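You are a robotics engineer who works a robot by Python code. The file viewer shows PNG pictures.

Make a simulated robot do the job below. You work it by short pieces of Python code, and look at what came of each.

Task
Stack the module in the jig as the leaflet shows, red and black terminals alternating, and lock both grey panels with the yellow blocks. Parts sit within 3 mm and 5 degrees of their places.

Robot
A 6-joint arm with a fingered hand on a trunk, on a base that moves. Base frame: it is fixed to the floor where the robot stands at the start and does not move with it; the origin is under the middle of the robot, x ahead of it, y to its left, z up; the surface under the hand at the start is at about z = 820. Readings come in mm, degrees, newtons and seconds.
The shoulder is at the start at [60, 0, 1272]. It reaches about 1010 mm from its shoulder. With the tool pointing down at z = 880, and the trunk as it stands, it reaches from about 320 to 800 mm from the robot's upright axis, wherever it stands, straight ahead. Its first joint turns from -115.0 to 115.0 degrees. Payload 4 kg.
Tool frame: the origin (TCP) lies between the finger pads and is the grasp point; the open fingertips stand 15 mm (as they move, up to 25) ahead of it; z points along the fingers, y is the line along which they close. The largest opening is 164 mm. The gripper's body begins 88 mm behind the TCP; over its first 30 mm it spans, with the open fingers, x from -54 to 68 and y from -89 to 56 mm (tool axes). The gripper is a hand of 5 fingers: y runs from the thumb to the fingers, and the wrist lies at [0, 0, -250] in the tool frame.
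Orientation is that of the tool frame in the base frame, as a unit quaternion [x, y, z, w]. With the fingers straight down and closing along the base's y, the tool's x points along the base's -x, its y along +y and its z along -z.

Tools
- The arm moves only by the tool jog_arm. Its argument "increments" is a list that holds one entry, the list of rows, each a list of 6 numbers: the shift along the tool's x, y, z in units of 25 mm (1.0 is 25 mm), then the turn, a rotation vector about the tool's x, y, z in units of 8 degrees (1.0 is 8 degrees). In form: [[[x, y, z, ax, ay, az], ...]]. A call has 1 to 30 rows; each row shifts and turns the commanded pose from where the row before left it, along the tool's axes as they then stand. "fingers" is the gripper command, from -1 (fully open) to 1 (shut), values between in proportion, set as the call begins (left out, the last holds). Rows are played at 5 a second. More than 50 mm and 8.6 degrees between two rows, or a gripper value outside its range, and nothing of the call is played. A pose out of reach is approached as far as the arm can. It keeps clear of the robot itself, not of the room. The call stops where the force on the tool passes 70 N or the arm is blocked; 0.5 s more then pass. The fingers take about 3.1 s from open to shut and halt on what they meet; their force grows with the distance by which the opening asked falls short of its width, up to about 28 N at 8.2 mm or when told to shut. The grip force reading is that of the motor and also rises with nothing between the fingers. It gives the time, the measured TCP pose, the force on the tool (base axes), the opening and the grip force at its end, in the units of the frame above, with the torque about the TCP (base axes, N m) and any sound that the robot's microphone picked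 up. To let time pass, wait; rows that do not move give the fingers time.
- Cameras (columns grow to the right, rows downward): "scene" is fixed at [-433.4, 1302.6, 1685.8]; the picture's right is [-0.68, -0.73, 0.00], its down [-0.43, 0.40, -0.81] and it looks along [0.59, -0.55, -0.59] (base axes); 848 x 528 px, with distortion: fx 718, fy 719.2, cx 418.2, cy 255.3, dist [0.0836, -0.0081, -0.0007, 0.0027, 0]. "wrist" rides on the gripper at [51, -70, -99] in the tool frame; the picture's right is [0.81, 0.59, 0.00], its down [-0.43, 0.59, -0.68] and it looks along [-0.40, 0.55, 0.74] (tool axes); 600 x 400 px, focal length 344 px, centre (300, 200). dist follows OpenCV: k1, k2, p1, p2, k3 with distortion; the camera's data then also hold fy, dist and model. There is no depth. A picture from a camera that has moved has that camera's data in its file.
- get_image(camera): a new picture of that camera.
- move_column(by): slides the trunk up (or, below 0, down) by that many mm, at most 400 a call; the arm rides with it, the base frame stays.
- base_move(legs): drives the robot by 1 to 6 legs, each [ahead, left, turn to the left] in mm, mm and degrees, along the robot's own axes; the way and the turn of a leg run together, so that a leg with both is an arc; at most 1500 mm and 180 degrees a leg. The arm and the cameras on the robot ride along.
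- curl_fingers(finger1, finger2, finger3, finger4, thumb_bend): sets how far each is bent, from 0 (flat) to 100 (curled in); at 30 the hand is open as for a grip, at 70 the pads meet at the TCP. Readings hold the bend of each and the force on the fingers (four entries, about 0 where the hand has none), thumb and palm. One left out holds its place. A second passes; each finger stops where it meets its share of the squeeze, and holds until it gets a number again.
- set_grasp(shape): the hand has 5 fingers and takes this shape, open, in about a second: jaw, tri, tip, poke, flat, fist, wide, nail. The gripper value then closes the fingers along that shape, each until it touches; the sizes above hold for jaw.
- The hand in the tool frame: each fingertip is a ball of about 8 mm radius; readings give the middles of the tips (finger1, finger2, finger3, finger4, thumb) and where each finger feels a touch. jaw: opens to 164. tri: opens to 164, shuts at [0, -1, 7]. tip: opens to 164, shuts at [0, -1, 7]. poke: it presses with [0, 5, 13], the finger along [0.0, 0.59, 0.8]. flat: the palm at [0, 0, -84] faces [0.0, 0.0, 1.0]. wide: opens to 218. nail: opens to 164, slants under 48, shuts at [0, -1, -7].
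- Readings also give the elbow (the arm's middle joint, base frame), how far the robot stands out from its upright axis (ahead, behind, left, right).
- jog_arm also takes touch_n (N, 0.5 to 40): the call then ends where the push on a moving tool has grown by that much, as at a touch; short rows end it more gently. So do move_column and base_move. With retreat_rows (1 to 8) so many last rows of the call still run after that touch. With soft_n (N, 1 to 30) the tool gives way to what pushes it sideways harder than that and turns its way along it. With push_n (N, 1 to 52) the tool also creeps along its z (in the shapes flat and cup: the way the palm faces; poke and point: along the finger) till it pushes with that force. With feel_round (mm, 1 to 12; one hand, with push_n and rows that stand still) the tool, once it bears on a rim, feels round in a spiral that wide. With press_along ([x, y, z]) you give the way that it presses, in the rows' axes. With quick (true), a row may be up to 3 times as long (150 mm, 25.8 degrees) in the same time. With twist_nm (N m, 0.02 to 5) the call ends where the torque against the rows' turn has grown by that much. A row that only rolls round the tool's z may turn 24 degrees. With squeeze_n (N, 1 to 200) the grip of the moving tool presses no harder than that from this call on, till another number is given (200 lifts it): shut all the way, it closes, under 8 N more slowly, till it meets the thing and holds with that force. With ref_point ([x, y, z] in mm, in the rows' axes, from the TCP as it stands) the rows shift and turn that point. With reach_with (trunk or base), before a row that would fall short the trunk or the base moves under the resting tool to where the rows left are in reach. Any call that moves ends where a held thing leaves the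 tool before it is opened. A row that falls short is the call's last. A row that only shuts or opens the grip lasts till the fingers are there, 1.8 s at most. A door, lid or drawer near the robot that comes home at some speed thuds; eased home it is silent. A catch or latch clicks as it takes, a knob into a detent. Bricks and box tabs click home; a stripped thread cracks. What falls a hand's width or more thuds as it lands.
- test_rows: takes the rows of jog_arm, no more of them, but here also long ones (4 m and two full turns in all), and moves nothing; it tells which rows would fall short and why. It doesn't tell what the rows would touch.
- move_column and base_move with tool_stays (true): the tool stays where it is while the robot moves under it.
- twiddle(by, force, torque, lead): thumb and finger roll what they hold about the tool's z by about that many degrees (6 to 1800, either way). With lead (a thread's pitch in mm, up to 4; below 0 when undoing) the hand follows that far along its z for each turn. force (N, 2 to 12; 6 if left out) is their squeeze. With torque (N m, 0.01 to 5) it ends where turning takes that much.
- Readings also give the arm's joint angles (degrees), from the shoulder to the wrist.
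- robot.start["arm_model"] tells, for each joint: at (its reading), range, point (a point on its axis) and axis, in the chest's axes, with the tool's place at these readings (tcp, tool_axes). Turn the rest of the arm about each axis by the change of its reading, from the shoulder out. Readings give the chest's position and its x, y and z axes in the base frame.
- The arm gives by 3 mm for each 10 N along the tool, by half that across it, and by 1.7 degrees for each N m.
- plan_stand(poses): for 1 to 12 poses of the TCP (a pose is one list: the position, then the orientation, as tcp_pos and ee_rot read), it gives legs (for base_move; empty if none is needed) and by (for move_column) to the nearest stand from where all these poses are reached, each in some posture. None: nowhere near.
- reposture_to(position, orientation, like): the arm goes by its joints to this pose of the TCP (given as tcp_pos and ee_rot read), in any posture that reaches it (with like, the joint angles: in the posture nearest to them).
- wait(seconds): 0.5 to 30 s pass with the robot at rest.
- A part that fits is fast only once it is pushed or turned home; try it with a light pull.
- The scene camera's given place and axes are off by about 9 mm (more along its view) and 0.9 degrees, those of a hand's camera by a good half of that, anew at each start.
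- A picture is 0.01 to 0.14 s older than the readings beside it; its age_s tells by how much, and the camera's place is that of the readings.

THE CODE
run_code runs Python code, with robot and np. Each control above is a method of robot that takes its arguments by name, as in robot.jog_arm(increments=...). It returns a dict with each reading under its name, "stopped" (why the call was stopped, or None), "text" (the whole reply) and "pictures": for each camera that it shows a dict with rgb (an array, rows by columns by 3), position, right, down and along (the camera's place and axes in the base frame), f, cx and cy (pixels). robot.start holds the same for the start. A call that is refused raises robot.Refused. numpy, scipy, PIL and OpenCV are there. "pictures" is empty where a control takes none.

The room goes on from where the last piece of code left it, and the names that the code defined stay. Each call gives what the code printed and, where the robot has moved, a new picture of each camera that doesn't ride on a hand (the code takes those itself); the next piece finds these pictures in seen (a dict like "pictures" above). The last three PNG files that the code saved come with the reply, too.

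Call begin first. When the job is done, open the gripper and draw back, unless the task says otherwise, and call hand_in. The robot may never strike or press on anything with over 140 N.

Request:
begin()

```text
The code runs in /workdir/runs/start0.
clock: 0.0
tcp_pos: [430.5, 246.8, 1172.9]
ee_rot: [-0.001, 1.0, 0.0, -0.001]
force: [0.1, -0.1, 0.2]
torque: [0.01, -0.01, 0.02]
width: 164.1
gripper_force: 0.1
shape: jaw
bend: [30.0, 30.0, 30.0, 30.0, 30.0]
finger forces: [0.0, 0.1, 0.1, 0.0, 0.0, 0.0]
fingertips: [[84.8, -27.5, 7.0], [53.4, 72.8, 6.8], [-53.0, 73.3, 6.8], [-84.5, -28.1, 7.2], [0.3, -89.9, 7.0]]
joint angles: [-33.6, 7.7, 0.0, 116.1, 0.1, 56.2, -56.5]
elbow: [131.0, 48.2, 1614.8]
trunk travel left (down, up): [-800.0, 190.0]
robot x, y, heading: [-0.1, -0.5, -0.1]
stands out: [527.0, 308.0, 333.0, 308.0]
chest position: [-0.0, 1.9, 1272.1]
chest axes: [[1.0, 0.0, -0.0008], [0.0, 1.0, -0.0016], [0.0008, 0.0016, 1.0]]
at 0 s; pictures: scene
```

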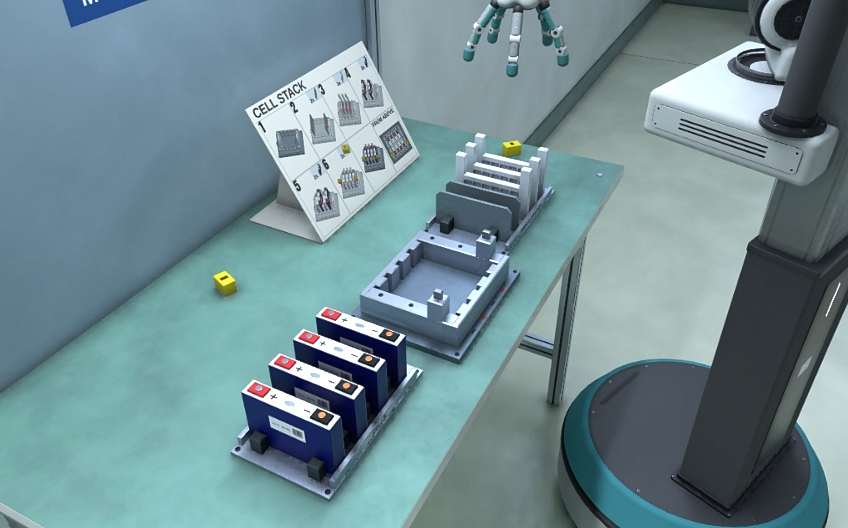

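```python
import numpy as np, cv2
from PIL import Image
s=robot.start
for k,v in s.items():
    if k not in('pictures','text'): print(k,v)
for k,p in s['pictures'].items():
    print(k,{a:b for a,b in p.items() if a!='rgb'})
r=robot.get_image(camera='wrist')
print(r['text'])
p=r['pictures']['wrist']
print({a:b for a,b in p.items() if a!='rgb'})
Image.fromarray(p['rgb']).resize((1200,800),Image.LANCZOS).save('w.png')
im=s['pictures']['scene']['rgb']
Image.fromarray(im[30:250,230:430]).resize((1000,1100),Image.LANCZOS).save('a.png')
Image.fromarray(im[120:370,340:570]).resize((1150,1250),Image.LANCZOS).save('b.png')
```

```text
stopped None
clock 0.0
tcp_pos [430.5, 246.8, 1172.9]
ee_rot [-0.001, 1.0, 0.0, -0.001]
force [0.1, -0.1, 0.2]
torque [0.01, -0.01, 0.02]
width 164.1
gripper_force 0.1
shape jaw
bend [30.0, 30.0, 30.0, 30.0, 30.0]
finger forces [0.0, 0.1, 0.1, 0.0, 0.0, 0.0]
fingertips [[84.8, -27.5, 7.0], [53.4, 72.8, 6.8], [-53.0, 73.3, 6.8], [-84.5, -28.1, 7.2], [0.3, -89.9, 7.0]]
joint angles [-33.6, 7.7, 0.0, 116.1, 0.1, 56.2, -56.5]
elbow [131.0, 48.2, 1614.8]
trunk travel left (down, up) [-800.0, 190.0]
robot x, y, heading [-0.1, -0.5, -0.1]
stands out [527.0, 308.0, 333.0, 308.0]
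chest position [-0.0, 1.9, 1272.1]
chest axes [[1.0, 0.0, -0.0008], [0.0, 1.0, -0.0016], [0.0008, 0.0016, 1.0]]
arm_model {'at': [-33.61, 7.72, 0.0, 116.08, 0.1, 56.17, -56.51], 'range': [[-112.0, 112.0], [-18.0, 155.0], [0.0, 0.0], [2.0, 147.0], [-164.0, 164.0], [-81.0, 81.0], [-172.0, 172.0]], 'point': [[59.1, -1.9, -99.6], [59.0, -2.1, 0.4], [70.7, 5.6, 105.3], [130.3, 45.0, 344.8], [237.9, 116.5, 305.5], [428.3, 243.2, 152.9], [428.3, 243.5, 82.9]], 'axis': [[0.0008, 0.0016, -1.0], [-0.5536, 0.8328, 0.0009], [0.0, 0.0, 0.0], [-0.5536, 0.8328, 0.0009], [0.6925, 0.4609, -0.5549], [-0.5527, 0.8334, 0.0024], [0.0005, 0.0033, -1.0]], 'slides': [False, False, False, False, False, False, False], 'tcp': [428.4, 244.1, -97.1], 'tool_axes': [[-1.0, -0.0012, -0.0005], [-0.0012, 1.0, 0.0033], [0.0005, 0.0033, -1.0]]}
scene {'position': array([-433.4, 1302.6, 1685.8]), 'right': array([-0.684 , -0.7295,  0.    ]), 'down': array([-0.4302,  0.4033, -0.8076]), 'along': array([ 0.5892, -0.5524, -0.5897]), 'f': 718.0, 'cx': 418.2, 'cy': 255.3, 'fy': 719.2, 'dist': array([ 0.0836, -0.0081, -0.0007,  0.0027,  0.    ]), 'model': 'radial', 'age_s': 0.097}
wrist {'position': array([ 380.3,  178.8, 1272. ]), 'right': array([-0.8101,  0.5862, -0.    ]), 'down': array([0.4316, 0.5964, 0.6767]), 'along': array([ 0.3968,  0.5482, -0.7362]), 'f': 343.7, 'cx': 300.0, 'cy': 200.0, 'age_s': 0.034}
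taken
{'position': array([ 380.3,  178.8, 1272. ]), 'right': array([-0.8101,  0.5862, -0.    ]), 'down': array([0.4316, 0.5964, 0.6767]), 'along': array([ 0.3968,  0.5482, -0.7362]), 'f': 343.7, 'cx': 300.0, 'cy': 200.0, 'age_s': 0.034}
at 0 s; pictures: w.png, a.png, b.png
```

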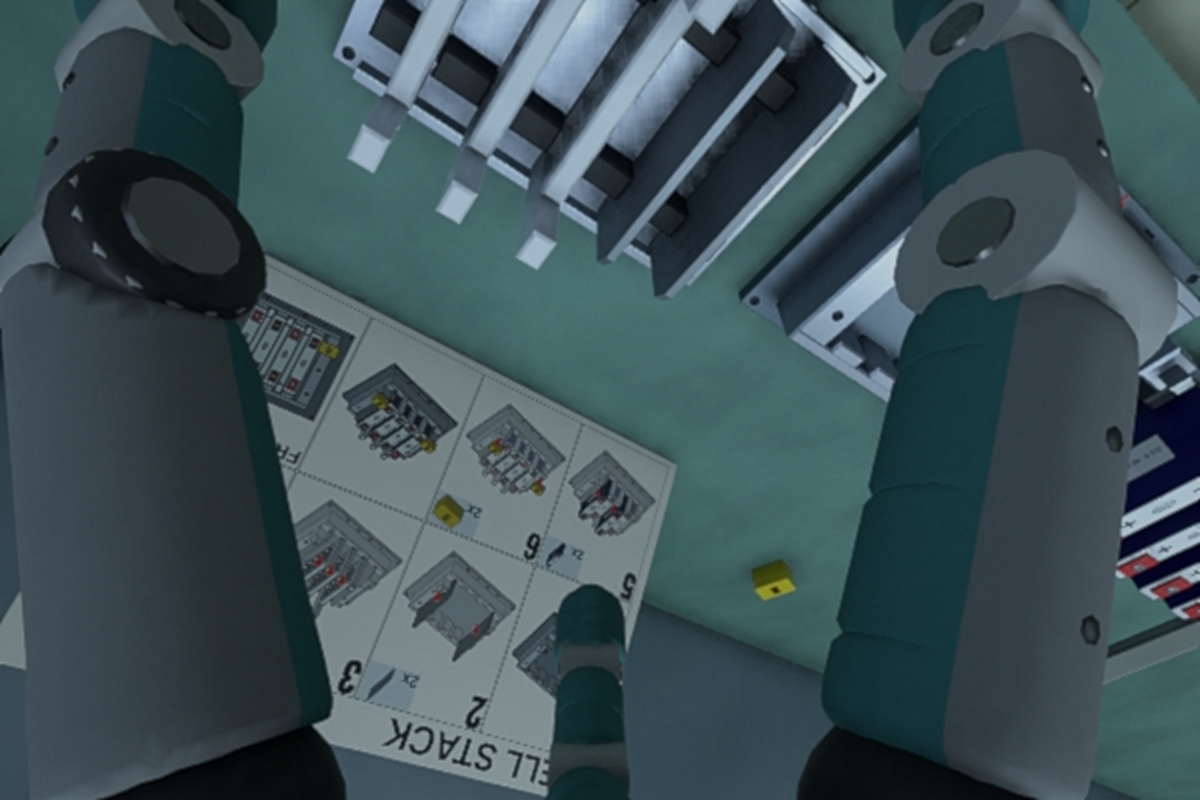

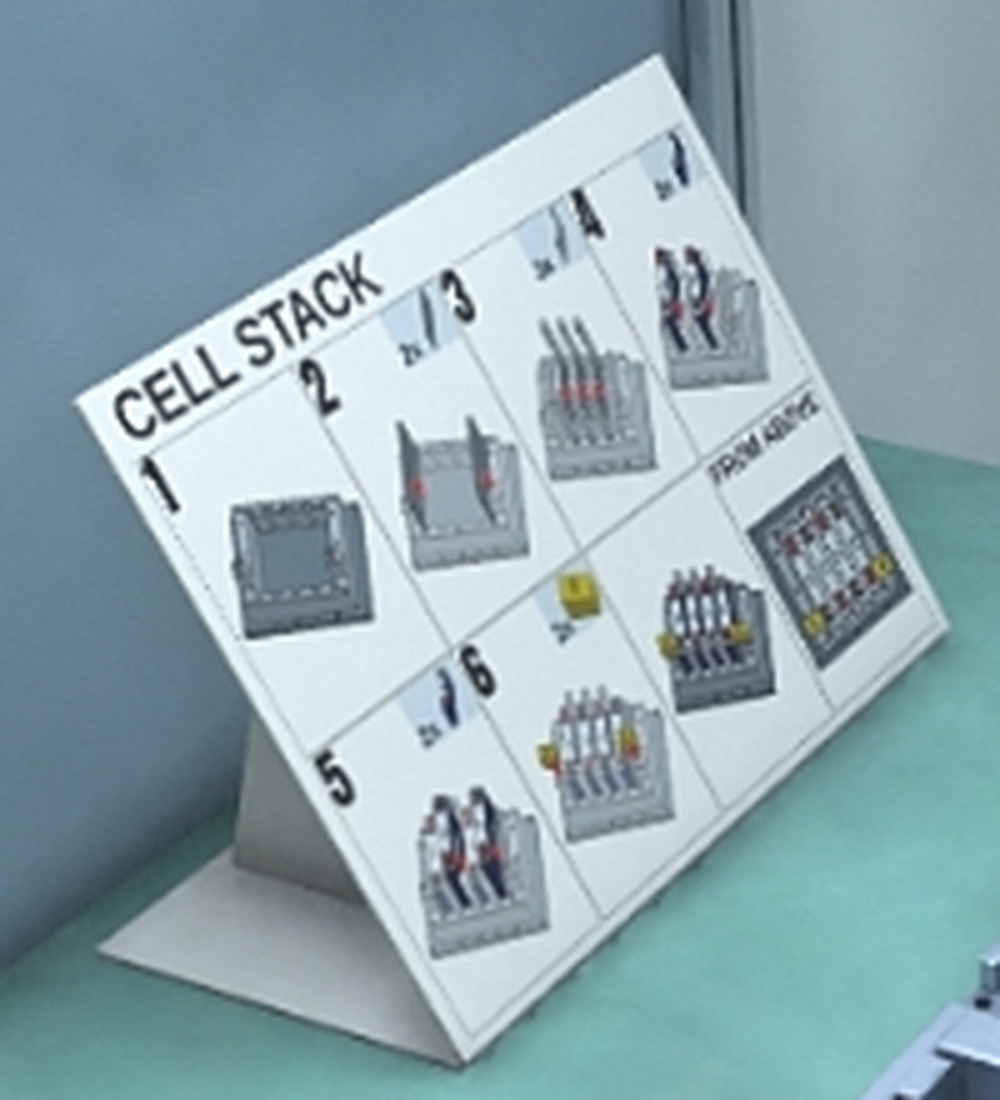

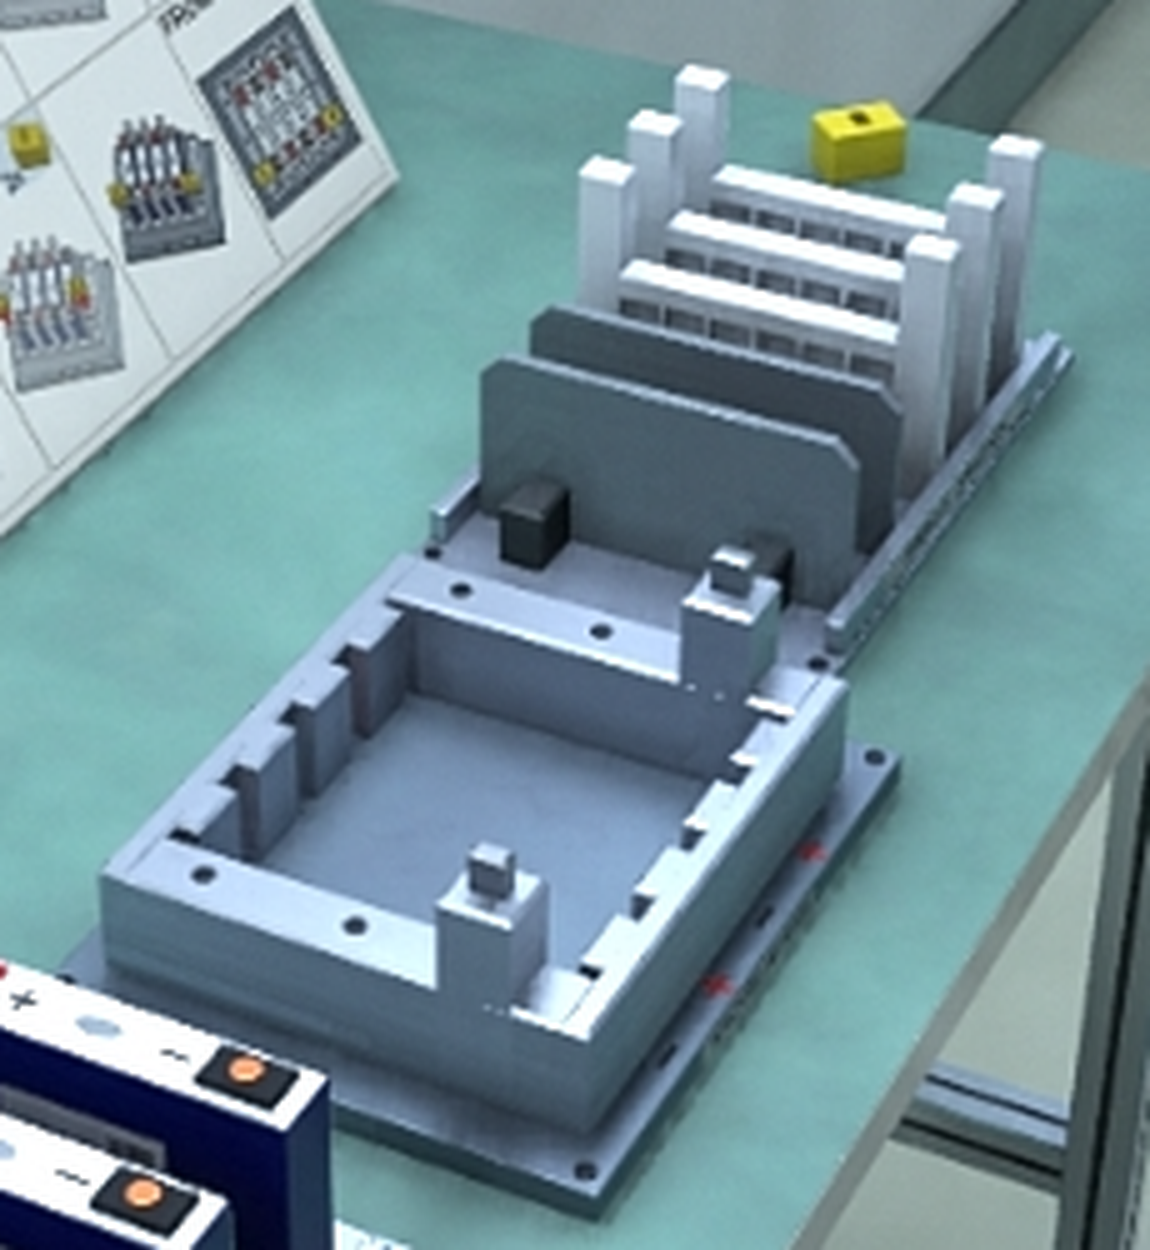

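```python
import numpy as np, cv2, time
from PIL import Image, ImageDraw
from scipy.spatial.transform import Rotation as Rot
np.set_printoptions(precision=2,suppress=True,linewidth=160)
def ray(p,u,v):
    if 'dist' in p and p.get('dist') is not None:
        K=np.array([[p['f'],0,p['cx']],[0,p.get('fy',p['f']),p['cy']],[0,0,1.]])
        x,y=cv2.undistortPoints(np.array([[[u,v]]],float),K,np.array(p['dist'],float))[0,0]
    else:
        x,y=(u-p['cx'])/p['f'],(v-p['cy'])/p['f']
    d=np.array(p['along'])+x*np.array(p['right'])+y*np.array(p['down'])
    return np.array(p['position'],float),d/np.linalg.norm(d)
def onz(p,u,v,z):
    o,d=ray(p,u,v); return o+d*(z-o[2])/d[2]
def proj(p,P):
    P=np.atleast_2d(np.array(P,float))-np.array(p['position'])
    X=np.c_[P@p['right'],P@p['down'],P@p['along']]
    if 'dist' in p and p.get('dist') is not None:
        K=np.array([[p['f'],0,p['cx']],[0,p.get('fy',p['f']),p['cy']],[0,0,1.]])
        return cv2.projectPoints(X,np.zeros(3),np.zeros(3),K,np.array(p['dist'],float))[0][:,0]
    return np.c_[p['cx']+p['f']*X[:,0]/X[:,2],p['cy']+p['f']*X[:,1]/X[:,2]]
def tri(obs):
    A=np.zeros((3,3));b=np.zeros(3)
    for p,u,v in obs:
        o,d=ray(p,u,v);M=np.eye(3)-np.outer(d,d);A+=M;b+=M@o
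    X=np.linalg.solve(A,b)
    return X,[float(np.linalg.norm(np.cross(X-ray(p,u,v)[0],ray(p,u,v)[1]))) for p,u,v in obs]
S0=s['pictures']['scene'];W0=p
for n,(u,v,z) in dict(jigc1=(459,362,820),jigc2=(520,272,820),cellrack1=(329,499,820),cellrack2=(422,375,820),cellrack3=(231,455,820),rackend=(554,190,820),y1=(225,286,832),y2=(512,149,832),leaf1=(323,243,820),leaf2=(420,157,820),tab1=(623,166,820),tab2=(405,527,820),w1=(0,393,820),w2=(260,214,820)).items():
    print(n,onz(S0,u,v,z))
print(tri([(S0,323,243),(W0,338,232)]))
print(tri([(S0,224.5,277),(W0,387.5,295)]))
print(tri([(S0,461.3,153.7),(W0,268,125)]))
```

```text
jigc1 [160.8  650.74 820.  ]
jigc2 [253.25 383.05 820.  ]
cellrack1 [ 98.8  973.78 820.  ]
cellrack2 [181.62 717.45 820.  ]
cellrack3 [ 257.39 1032.9   820.  ]
rackend [403.31  86.09 820.  ]
y1 [598.51 837.84 832.  ]
y2 [588.58  21.32 832.  ]
leaf1 [599.71 607.14 820.  ]
leaf2 [733.37 202.64 820.  ]
tab1 [ 359.27 -123.68  820.  ]
tab2 [ -5.06 925.71 820.  ]
w1 [ 616.18 1230.09  820.  ]
w2 [783.87 641.27 820.  ]
(array([601.  , 612.13, 828.56]), [7.762985258974473, 7.762985258974806])
(array([611.43, 832.8 , 849.96]), [6.534381413049997, 6.5343814130500135])
(array([506.91, 303.31, 958.95]), [7.313246581139085, 7.313246581139271])
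at 0 s; pictures: none, as the robot has not moved
```

```python
ST={'r':robot.start}
def upd(r):
    if 'tcp_pos' in r: ST['r']=r
    return r
def pose():
    r=ST['r']; return np.array(r['tcp_pos'],float),Rot.from_quat(r['ee_rot'])
def brief(r=None):
    r=r or ST['r']
    print('t',r['clock'],'stop',r['stopped'],'pos',r['tcp_pos'],'F',r['force'],'T',r['torque'],'w',r['width'],'gf',r['gripper_force'],'ff',r.get('finger forces'))
def rows_to(P0,R0,P1,R1,step=40,astep=7.5,nmin=1):
    dR=(R0.inv()*R1).as_rotvec()
    n=int(max(nmin,np.ceil(np.linalg.norm(P1-P0)/step),np.ceil(np.degrees(np.linalg.norm(dR))/astep)))
    rows=[];R=R0
    for i in range(n):
        d=R.inv().apply((P1-P0)/n)/25
        rows.append([*map(float,d),*map(float,np.degrees(dR/n)/8)])
        R=R*Rot.from_rotvec(dR/n)
    return rows
def jog(rows,**k):
    return upd(robot.jog_arm(increments=[rows],**k))
def move(P=None,R=None,step=30,astep=7,**k):
    P0,R0=pose()
    P=P0 if P is None else np.array(P,float); R=R0 if R is None else R
    rows=rows_to(P0,R0,P,R,step,astep)
    while rows:
        r=jog(rows[:30],**k); rows=rows[30:]
        if r['stopped']: print('STOPPED',r['stopped']);break
    return r
def test(P,R):
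    P0,R0=pose()
    r=robot.test_rows(increments=[rows_to(P0,R0,np.array(P,float),R,step=100,astep=15)])
    print(r['text'])
PICS={}
def snap(name=None,cam='wrist',scale=2,save=True):
    p=robot.get_image(camera=cam)['pictures'][cam]
    p['tcp']=pose()
    if name:
        PICS[name]=p
        if save:
            h,w=p['rgb'].shape[:2]
            Image.fromarray(p['rgb']).resize((int(w*scale),int(h*scale)),Image.LANCZOS).save(name+'.png')
    return p
def crop(p,x0,y0,x1,y1,sc,fn,gamma=1.0):
    im=p['rgb'][y0:y1,x0:x1]
    if gamma!=1: im=(255*(im/255.)**gamma).astype(np.uint8)
    Image.fromarray(im).resize((int((x1-x0)*sc),int((y1-y0)*sc)),Image.BICUBIC).save(fn)
for z in (1000,1040,1060,1080,1100): 
    X=onz(S0,246,107,z);print(z,X,np.linalg.norm(X-[600,607,822]),(X-[600,607,822])@[-0.313,0.95,0])
r=upd(robot.set_grasp(shape='wide'));print(r['text'])
snap('wide',scale=1)
r=upd(robot.curl_fingers(finger1=0,finger2=0,finger3=0,finger4=0,thumb_bend=0));print(r['text'])
snap('c0',scale=1)
r=upd(robot.set_grasp(shape='tip'));print(r['text'])
snap('tip',scale=1)
```

```text
1000 [ 924.43  557.62 1000.  ] 373.33250366800655 -148.45567590712636
1040 [ 845.23  601.07 1040.  ] 328.17454121949976 -82.38802493558205
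1060 [ 805.63  622.8  1060.  ] 314.9275386750477 -49.35419944980997
1080 [ 766.04  644.53 1080.  ] 309.095895688612 -16.320373964037696
1100 [ 726.44  666.25 1100.  ] 311.09690427822375 16.713451521734388
clock: 0.9
tcp_pos: [430.5, 247.0, 1173.0]
ee_rot: [-0.001, 1.0, -0.001, -0.001]
force: [0.2, -0.2, 0.0]
torque: [0.0, 0.0, 0.0]
width: 217.2
gripper_force: 0.1
shape: wide
bend: [0.0, 0.0, 0.0, 0.0, 0.0]
finger forces: [0.1, 0.0, 0.0, 0.0, 0.1, 0.1]
fingertips: [[111.7, -36.0, -9.9], [69.2, 95.9, -11.3], [-69.7, 95.6, -11.2], [-111.8, -35.6, -9.9], [0.7, -115.8, -12.9]]
joint angles: [-33.6, 7.8, 0.0, 116.0, 0.1, 56.3, -56.5]
elbow: [131.0, 48.2, 1614.8]
trunk travel left (down, up): [-800.0, 190.0]
robot x, y, heading: [-0.1, -0.5, -0.1]
stands out: [555.0, 308.0, 358.0, 308.0]
chest position: [-0.0, 1.9, 1272.1]
chest axes: [[1.0, 0.0, -0.0008], [0.0, 1.0, -0.0016], [0.0008, 0.0016, 1.0]]
clock: 2.5
tcp_pos: [429.0, 247.6, 1173.7]
ee_rot: [-0.001, 1.0, -0.001, -0.001]
force: [1.5, 0.0, -0.1]
mean force: [0.14, 0.05, -0.01]
torque: [0.01, 0.03, 0.01]
width: 122.3
gripper_force: 0.1
shape: fingers
bend: [9.0, 0.0, 0.0, 9.0, 0.0]
finger forces: [0.0, 0.0, 0.0, 0.0, 0.0, 0.1]
fingertips: [[108.8, -36.4, -9.1], [69.1, 95.1, -10.8], [-69.4, 94.8, -10.9], [-108.7, -35.2, -9.3], [-0.3, -119.5, -13.2]]
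joint angles: [-33.6, 7.5, 0.0, 116.2, 0.1, 56.4, -56.5]
elbow: [127.2, 46.8, 1616.0]
trunk travel left (down, up): [-800.0, 190.0]
robot x, y, heading: [-0.1, -0.5, -0.1]
stands out: [551.0, 308.0, 356.0, 308.0]
chest position: [-0.1, 1.8, 1272.1]
chest axes: [[1.0, 0.0, -0.0007], [0.0, 1.0, -0.0016], [0.0007, 0.0016, 1.0]]
clock: 3.4
tcp_pos: [429.2, 247.8, 1173.7]
ee_rot: [-0.001, 1.0, -0.001, -0.001]
force: [-1.3, -0.1, -0.7]
torque: [0.0, 0.01, 0.03]
width: 163.9
gripper_force: 0.1
shape: tip
bend: [0.0, 29.0, 29.0, 0.0, 2.0]
finger forces: [0.1, 0.1, 0.0, 0.0, 0.0, 0.1]
fingertips: [[111.7, -36.1, -10.6], [54.4, 74.0, 5.5], [-54.4, 73.8, 6.0], [-111.8, -36.5, -10.0], [0.0, -89.6, 5.6]]
joint angles: [-33.6, 7.5, 0.0, 116.2, 0.1, 56.4, -56.5]
elbow: [127.2, 46.8, 1616.0]
trunk travel left (down, up): [-800.0, 190.0]
robot x, y, heading: [-0.1, -0.5, -0.1]
stands out: [555.0, 308.0, 333.0, 308.0]
chest position: [-0.0, 1.9, 1272.1]
chest axes: [[1.0, 0.0, -0.0008], [0.0, 1.0, -0.0016], [0.0008, 0.0016, 1.0]]
at 3 s; pictures: scene, wide.png, c0.png, tip.png
```

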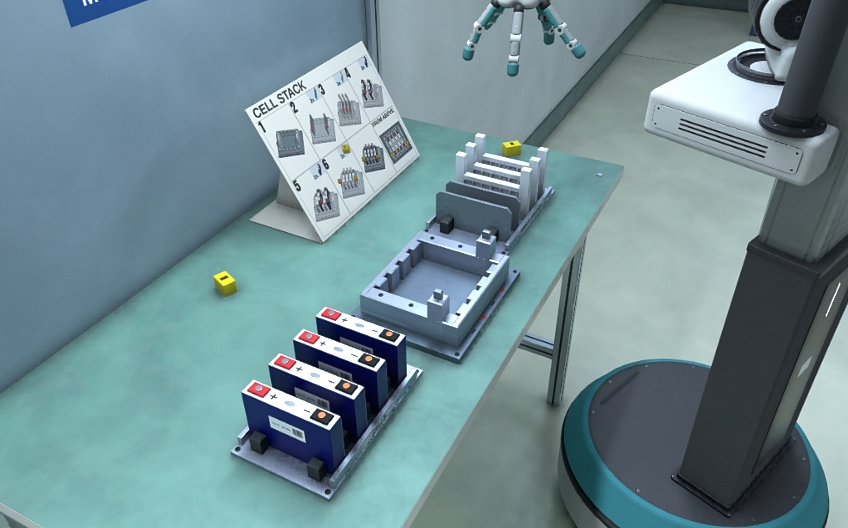

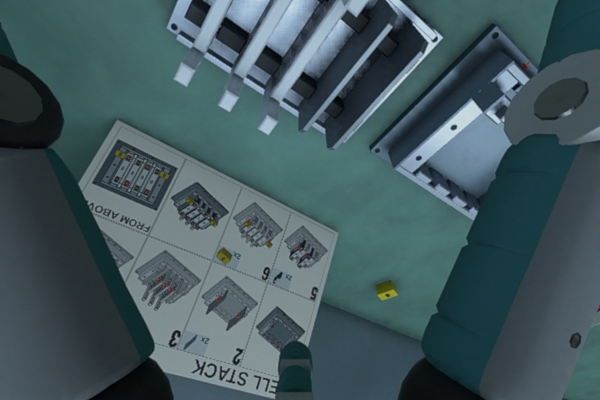

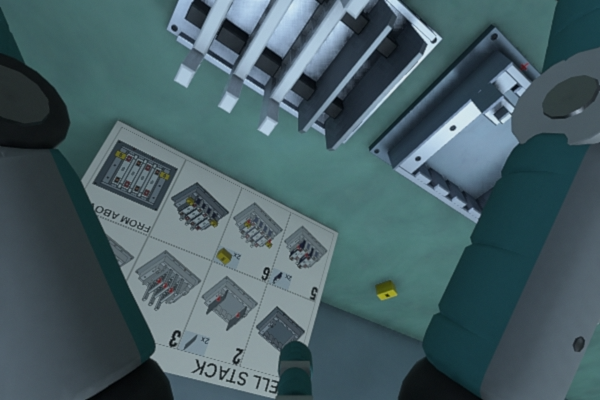

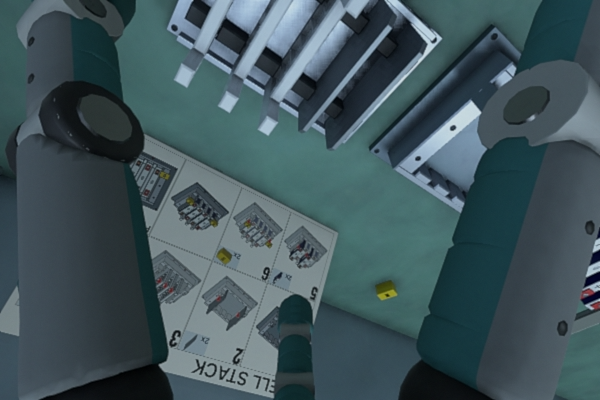

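```python
upd(robot.set_grasp(shape='wide'))
TH=19.0
def U(th=None):
    a=np.radians(TH if th is None else th); return np.array([np.cos(a),np.sin(a),0]),np.array([-np.sin(a),np.cos(a),0])
def B(u,v,z):
    a,b=U(); return a*u+b*v+np.array([0,0,z])
def T(P):
    a,b=U(); P=np.array(P); return np.stack([P@a,P@b,P[...,2]],-1)
R0=Rot.from_quat([0,1,0,0])
def Rd(yaw): return Rot.from_euler('z',yaw,degrees=True)*R0
print(T([600,607,822]),T([733,203,822]),T([746,655,1090]))
Rl=Rd(TH-54)
P=B(705,130,1080); test(P,Rl)
r=move(P,Rl);brief()
p=snap('l1')
Image.fromarray(p['rgb'][::-1,::-1]).resize((1800,1200),Image.LANCZOS).save('l1.png')
```

```text
[764.93 378.59 822.  ] [759.16 -46.7  822.  ] [ 918.6   376.44 1090.  ]
every row is in reach
fingertips at the last pose, as now bent (base frame): [[512.0, 386.0, 1090.0], [623.0, 469.0, 1092.0], [736.0, 390.0, 1092.0], [696.0, 258.0, 1090.0], [558.0, 256.0, 1093.0]]
t 6.7 stop None pos [625.9, 351.9, 1080.8] F [-0.2, 0.5, 0.3] T [0.04, 0.03, 0.0] w 217.7 gf 0.0 ff [0.0, 0.0, 0.0, 0.0, 0.1, 0.1]
at 7 s; pictures: scene, l1.png
```

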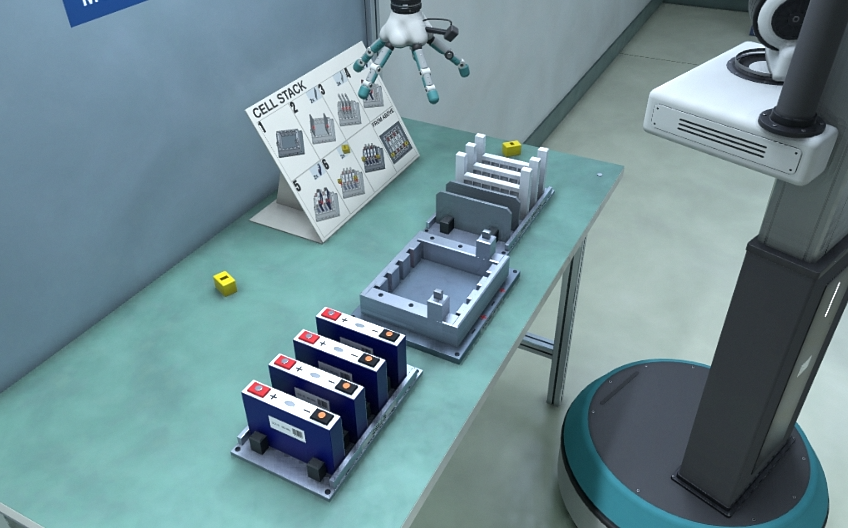

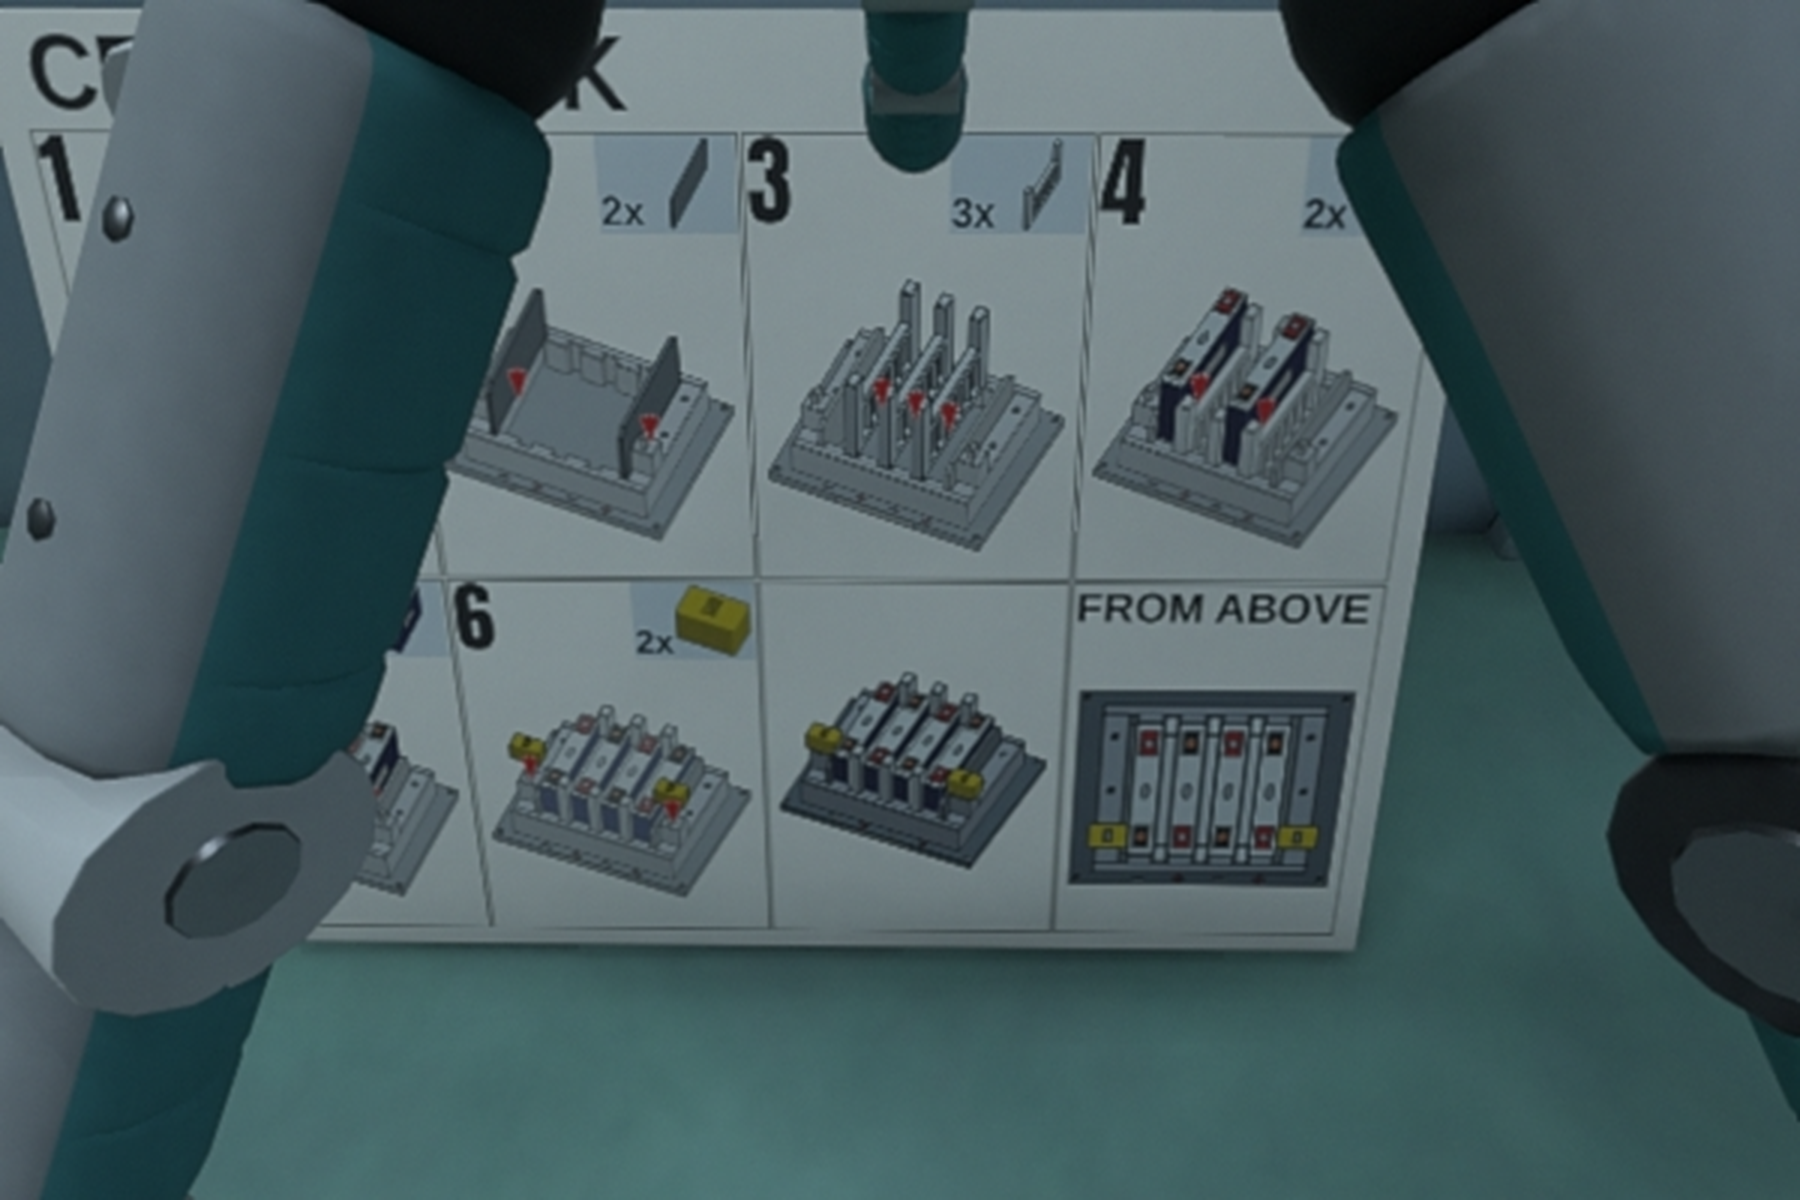

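```python
def cropr(p,x0,y0,x1,y1,sc,fn):
    im=p['rgb'][::-1,::-1][y0:y1,x0:x1].astype(float)
    im=np.clip(im*1.6,0,255).astype(np.uint8)
    Image.fromarray(im).resize((int((x1-x0)*sc),int((y1-y0)*sc)),Image.LANCZOS).save(fn)
move(B(725,50,1050),Rl);brief()
p=snap('l2',save=False);cropr(p,150,0,450,300,5,'l2.png')
move(B(725,270,1050),Rl);brief()
p=snap('l3',save=False);cropr(p,150,0,450,300,5,'l3.png')
```

```text
t 7.9 stop None pos [668.0, 282.1, 1051.6] F [-0.3, 1.0, -0.4] T [-0.02, 0.01, -0.01] w 217.7 gf 0.0 ff [0.0, 0.0, 0.0, 0.1, 0.1, 0.1]
t 10.1 stop None pos [599.1, 491.1, 1051.2] F [0.8, 0.3, 0.5] T [-0.02, 0.01, 0.0] w 217.7 gf 0.1 ff [0.0, 0.1, 0.1, 0.0, 0.1, 0.1]
at 10 s; pictures: scene, l2.png, l3.png
```

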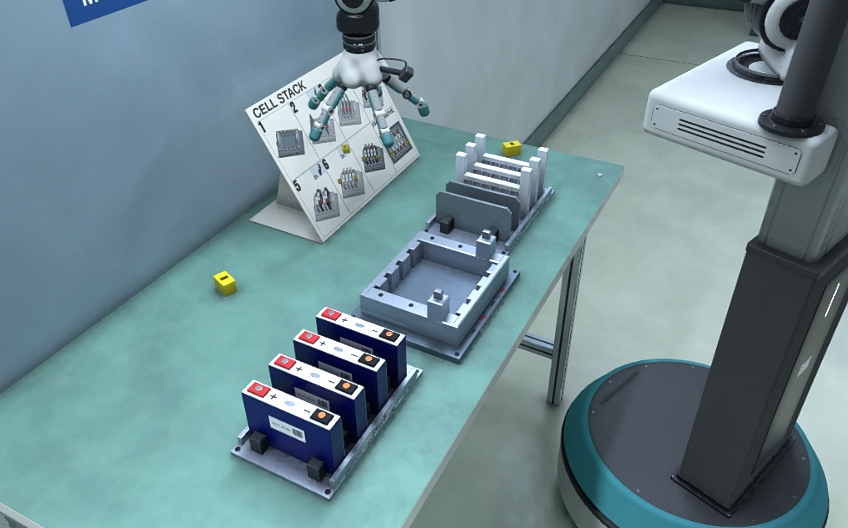

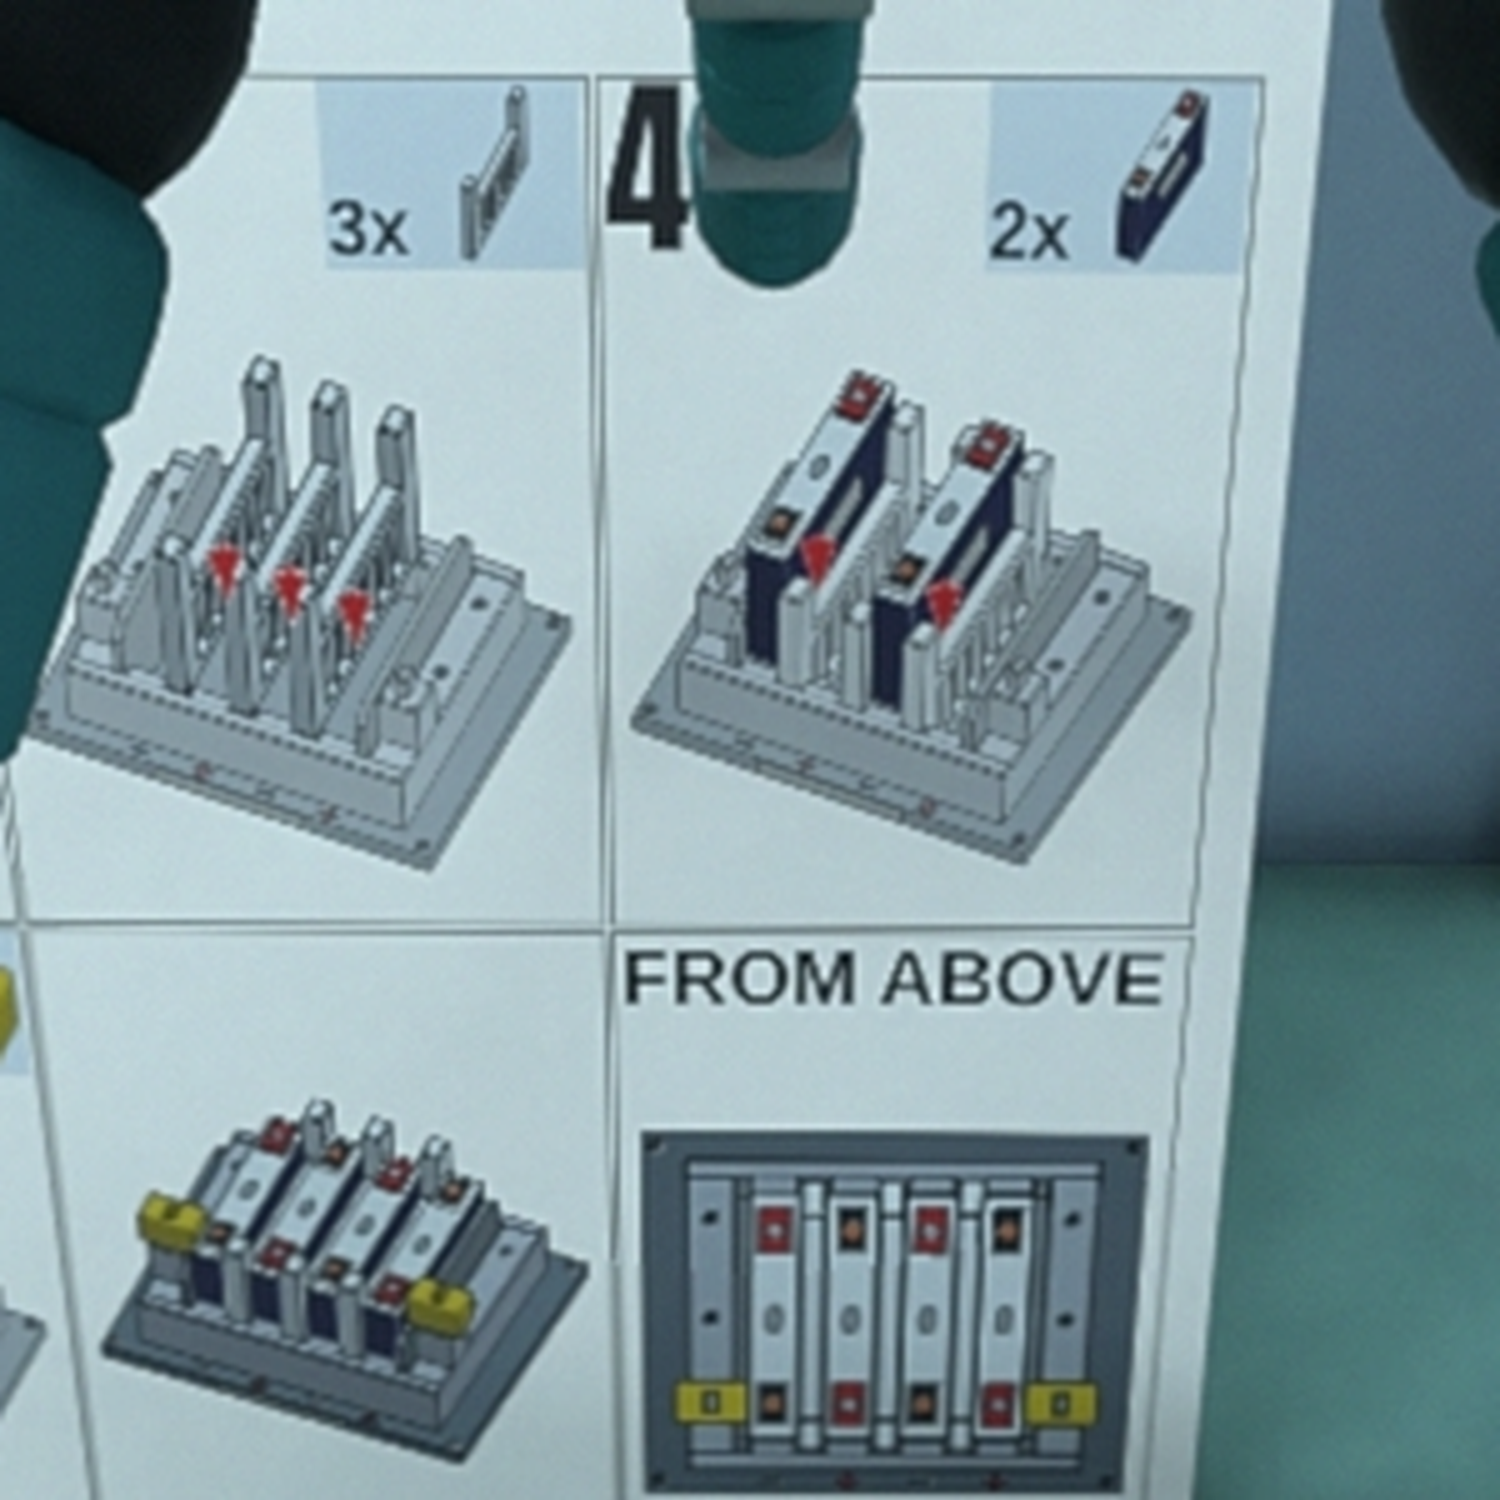

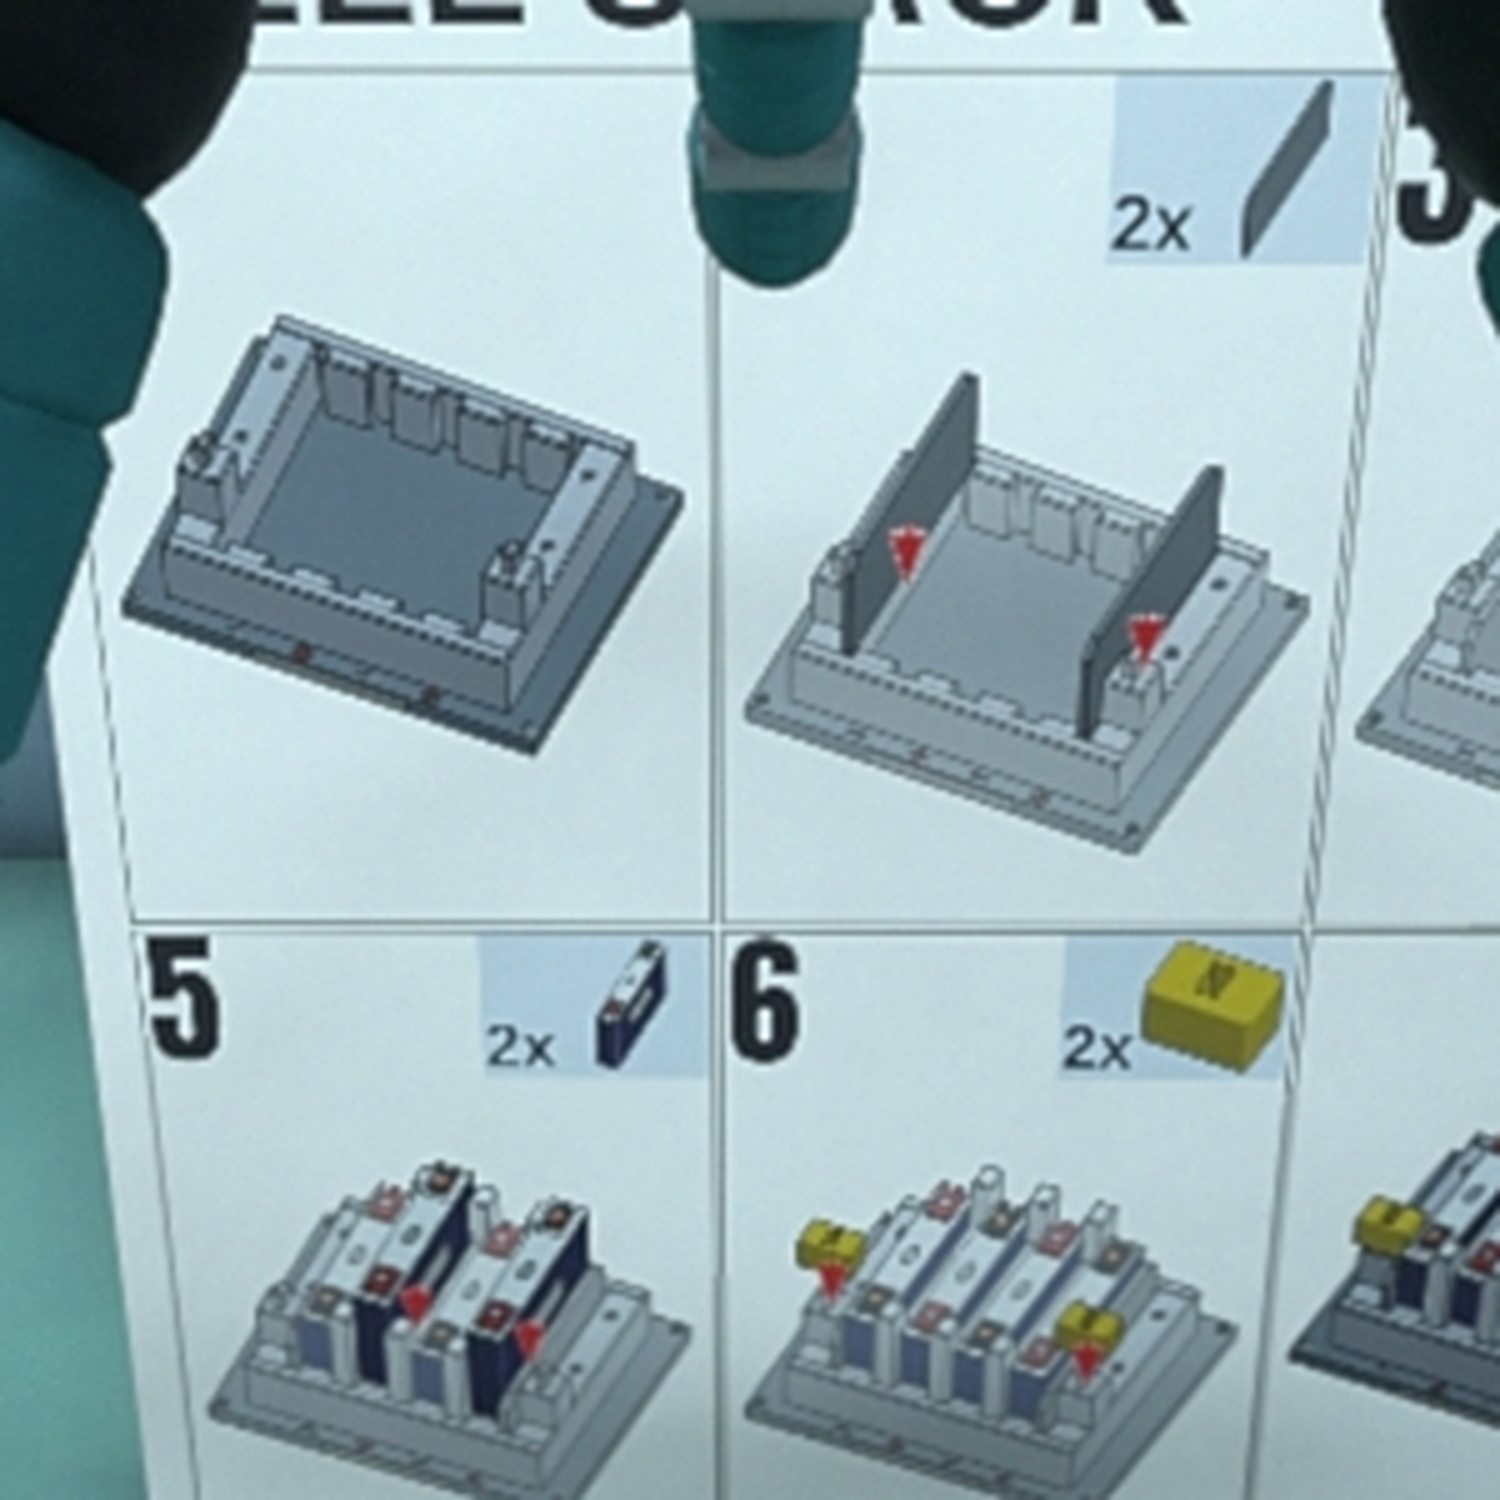

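```python
print('leg',T(onz(S0,556,403,0)),'tab',T(onz(S0,623,166,820)),T(onz(S0,405,527,820)),T(onz(S0,0,505,820)),T(onz(S0,25,527,820)))
move(B(520,200,1130),Rl);brief()
Image.fromarray(S0['rgb'][150:528,400:848]).resize((1344,1134),Image.LANCZOS).save('a.png')
p=snap('v0')
```

```text
leg [ 355.67 -184.09    0.  ] tab [ 299.43 -233.91  820.  ] [296.59 876.93 820.  ] [ 802.77 1097.38  820.  ] [ 744.37 1105.03  820.  ]
t 12.8 stop None pos [425.7, 359.0, 1130.4] F [-0.7, 0.3, 0.2] T [-0.03, -0.02, 0.03] w 217.7 gf 0.1 ff [0.0, 0.0, 0.0, 0.0, 0.0, 0.1]
at 13 s; pictures: scene, a.png, v0.png
```

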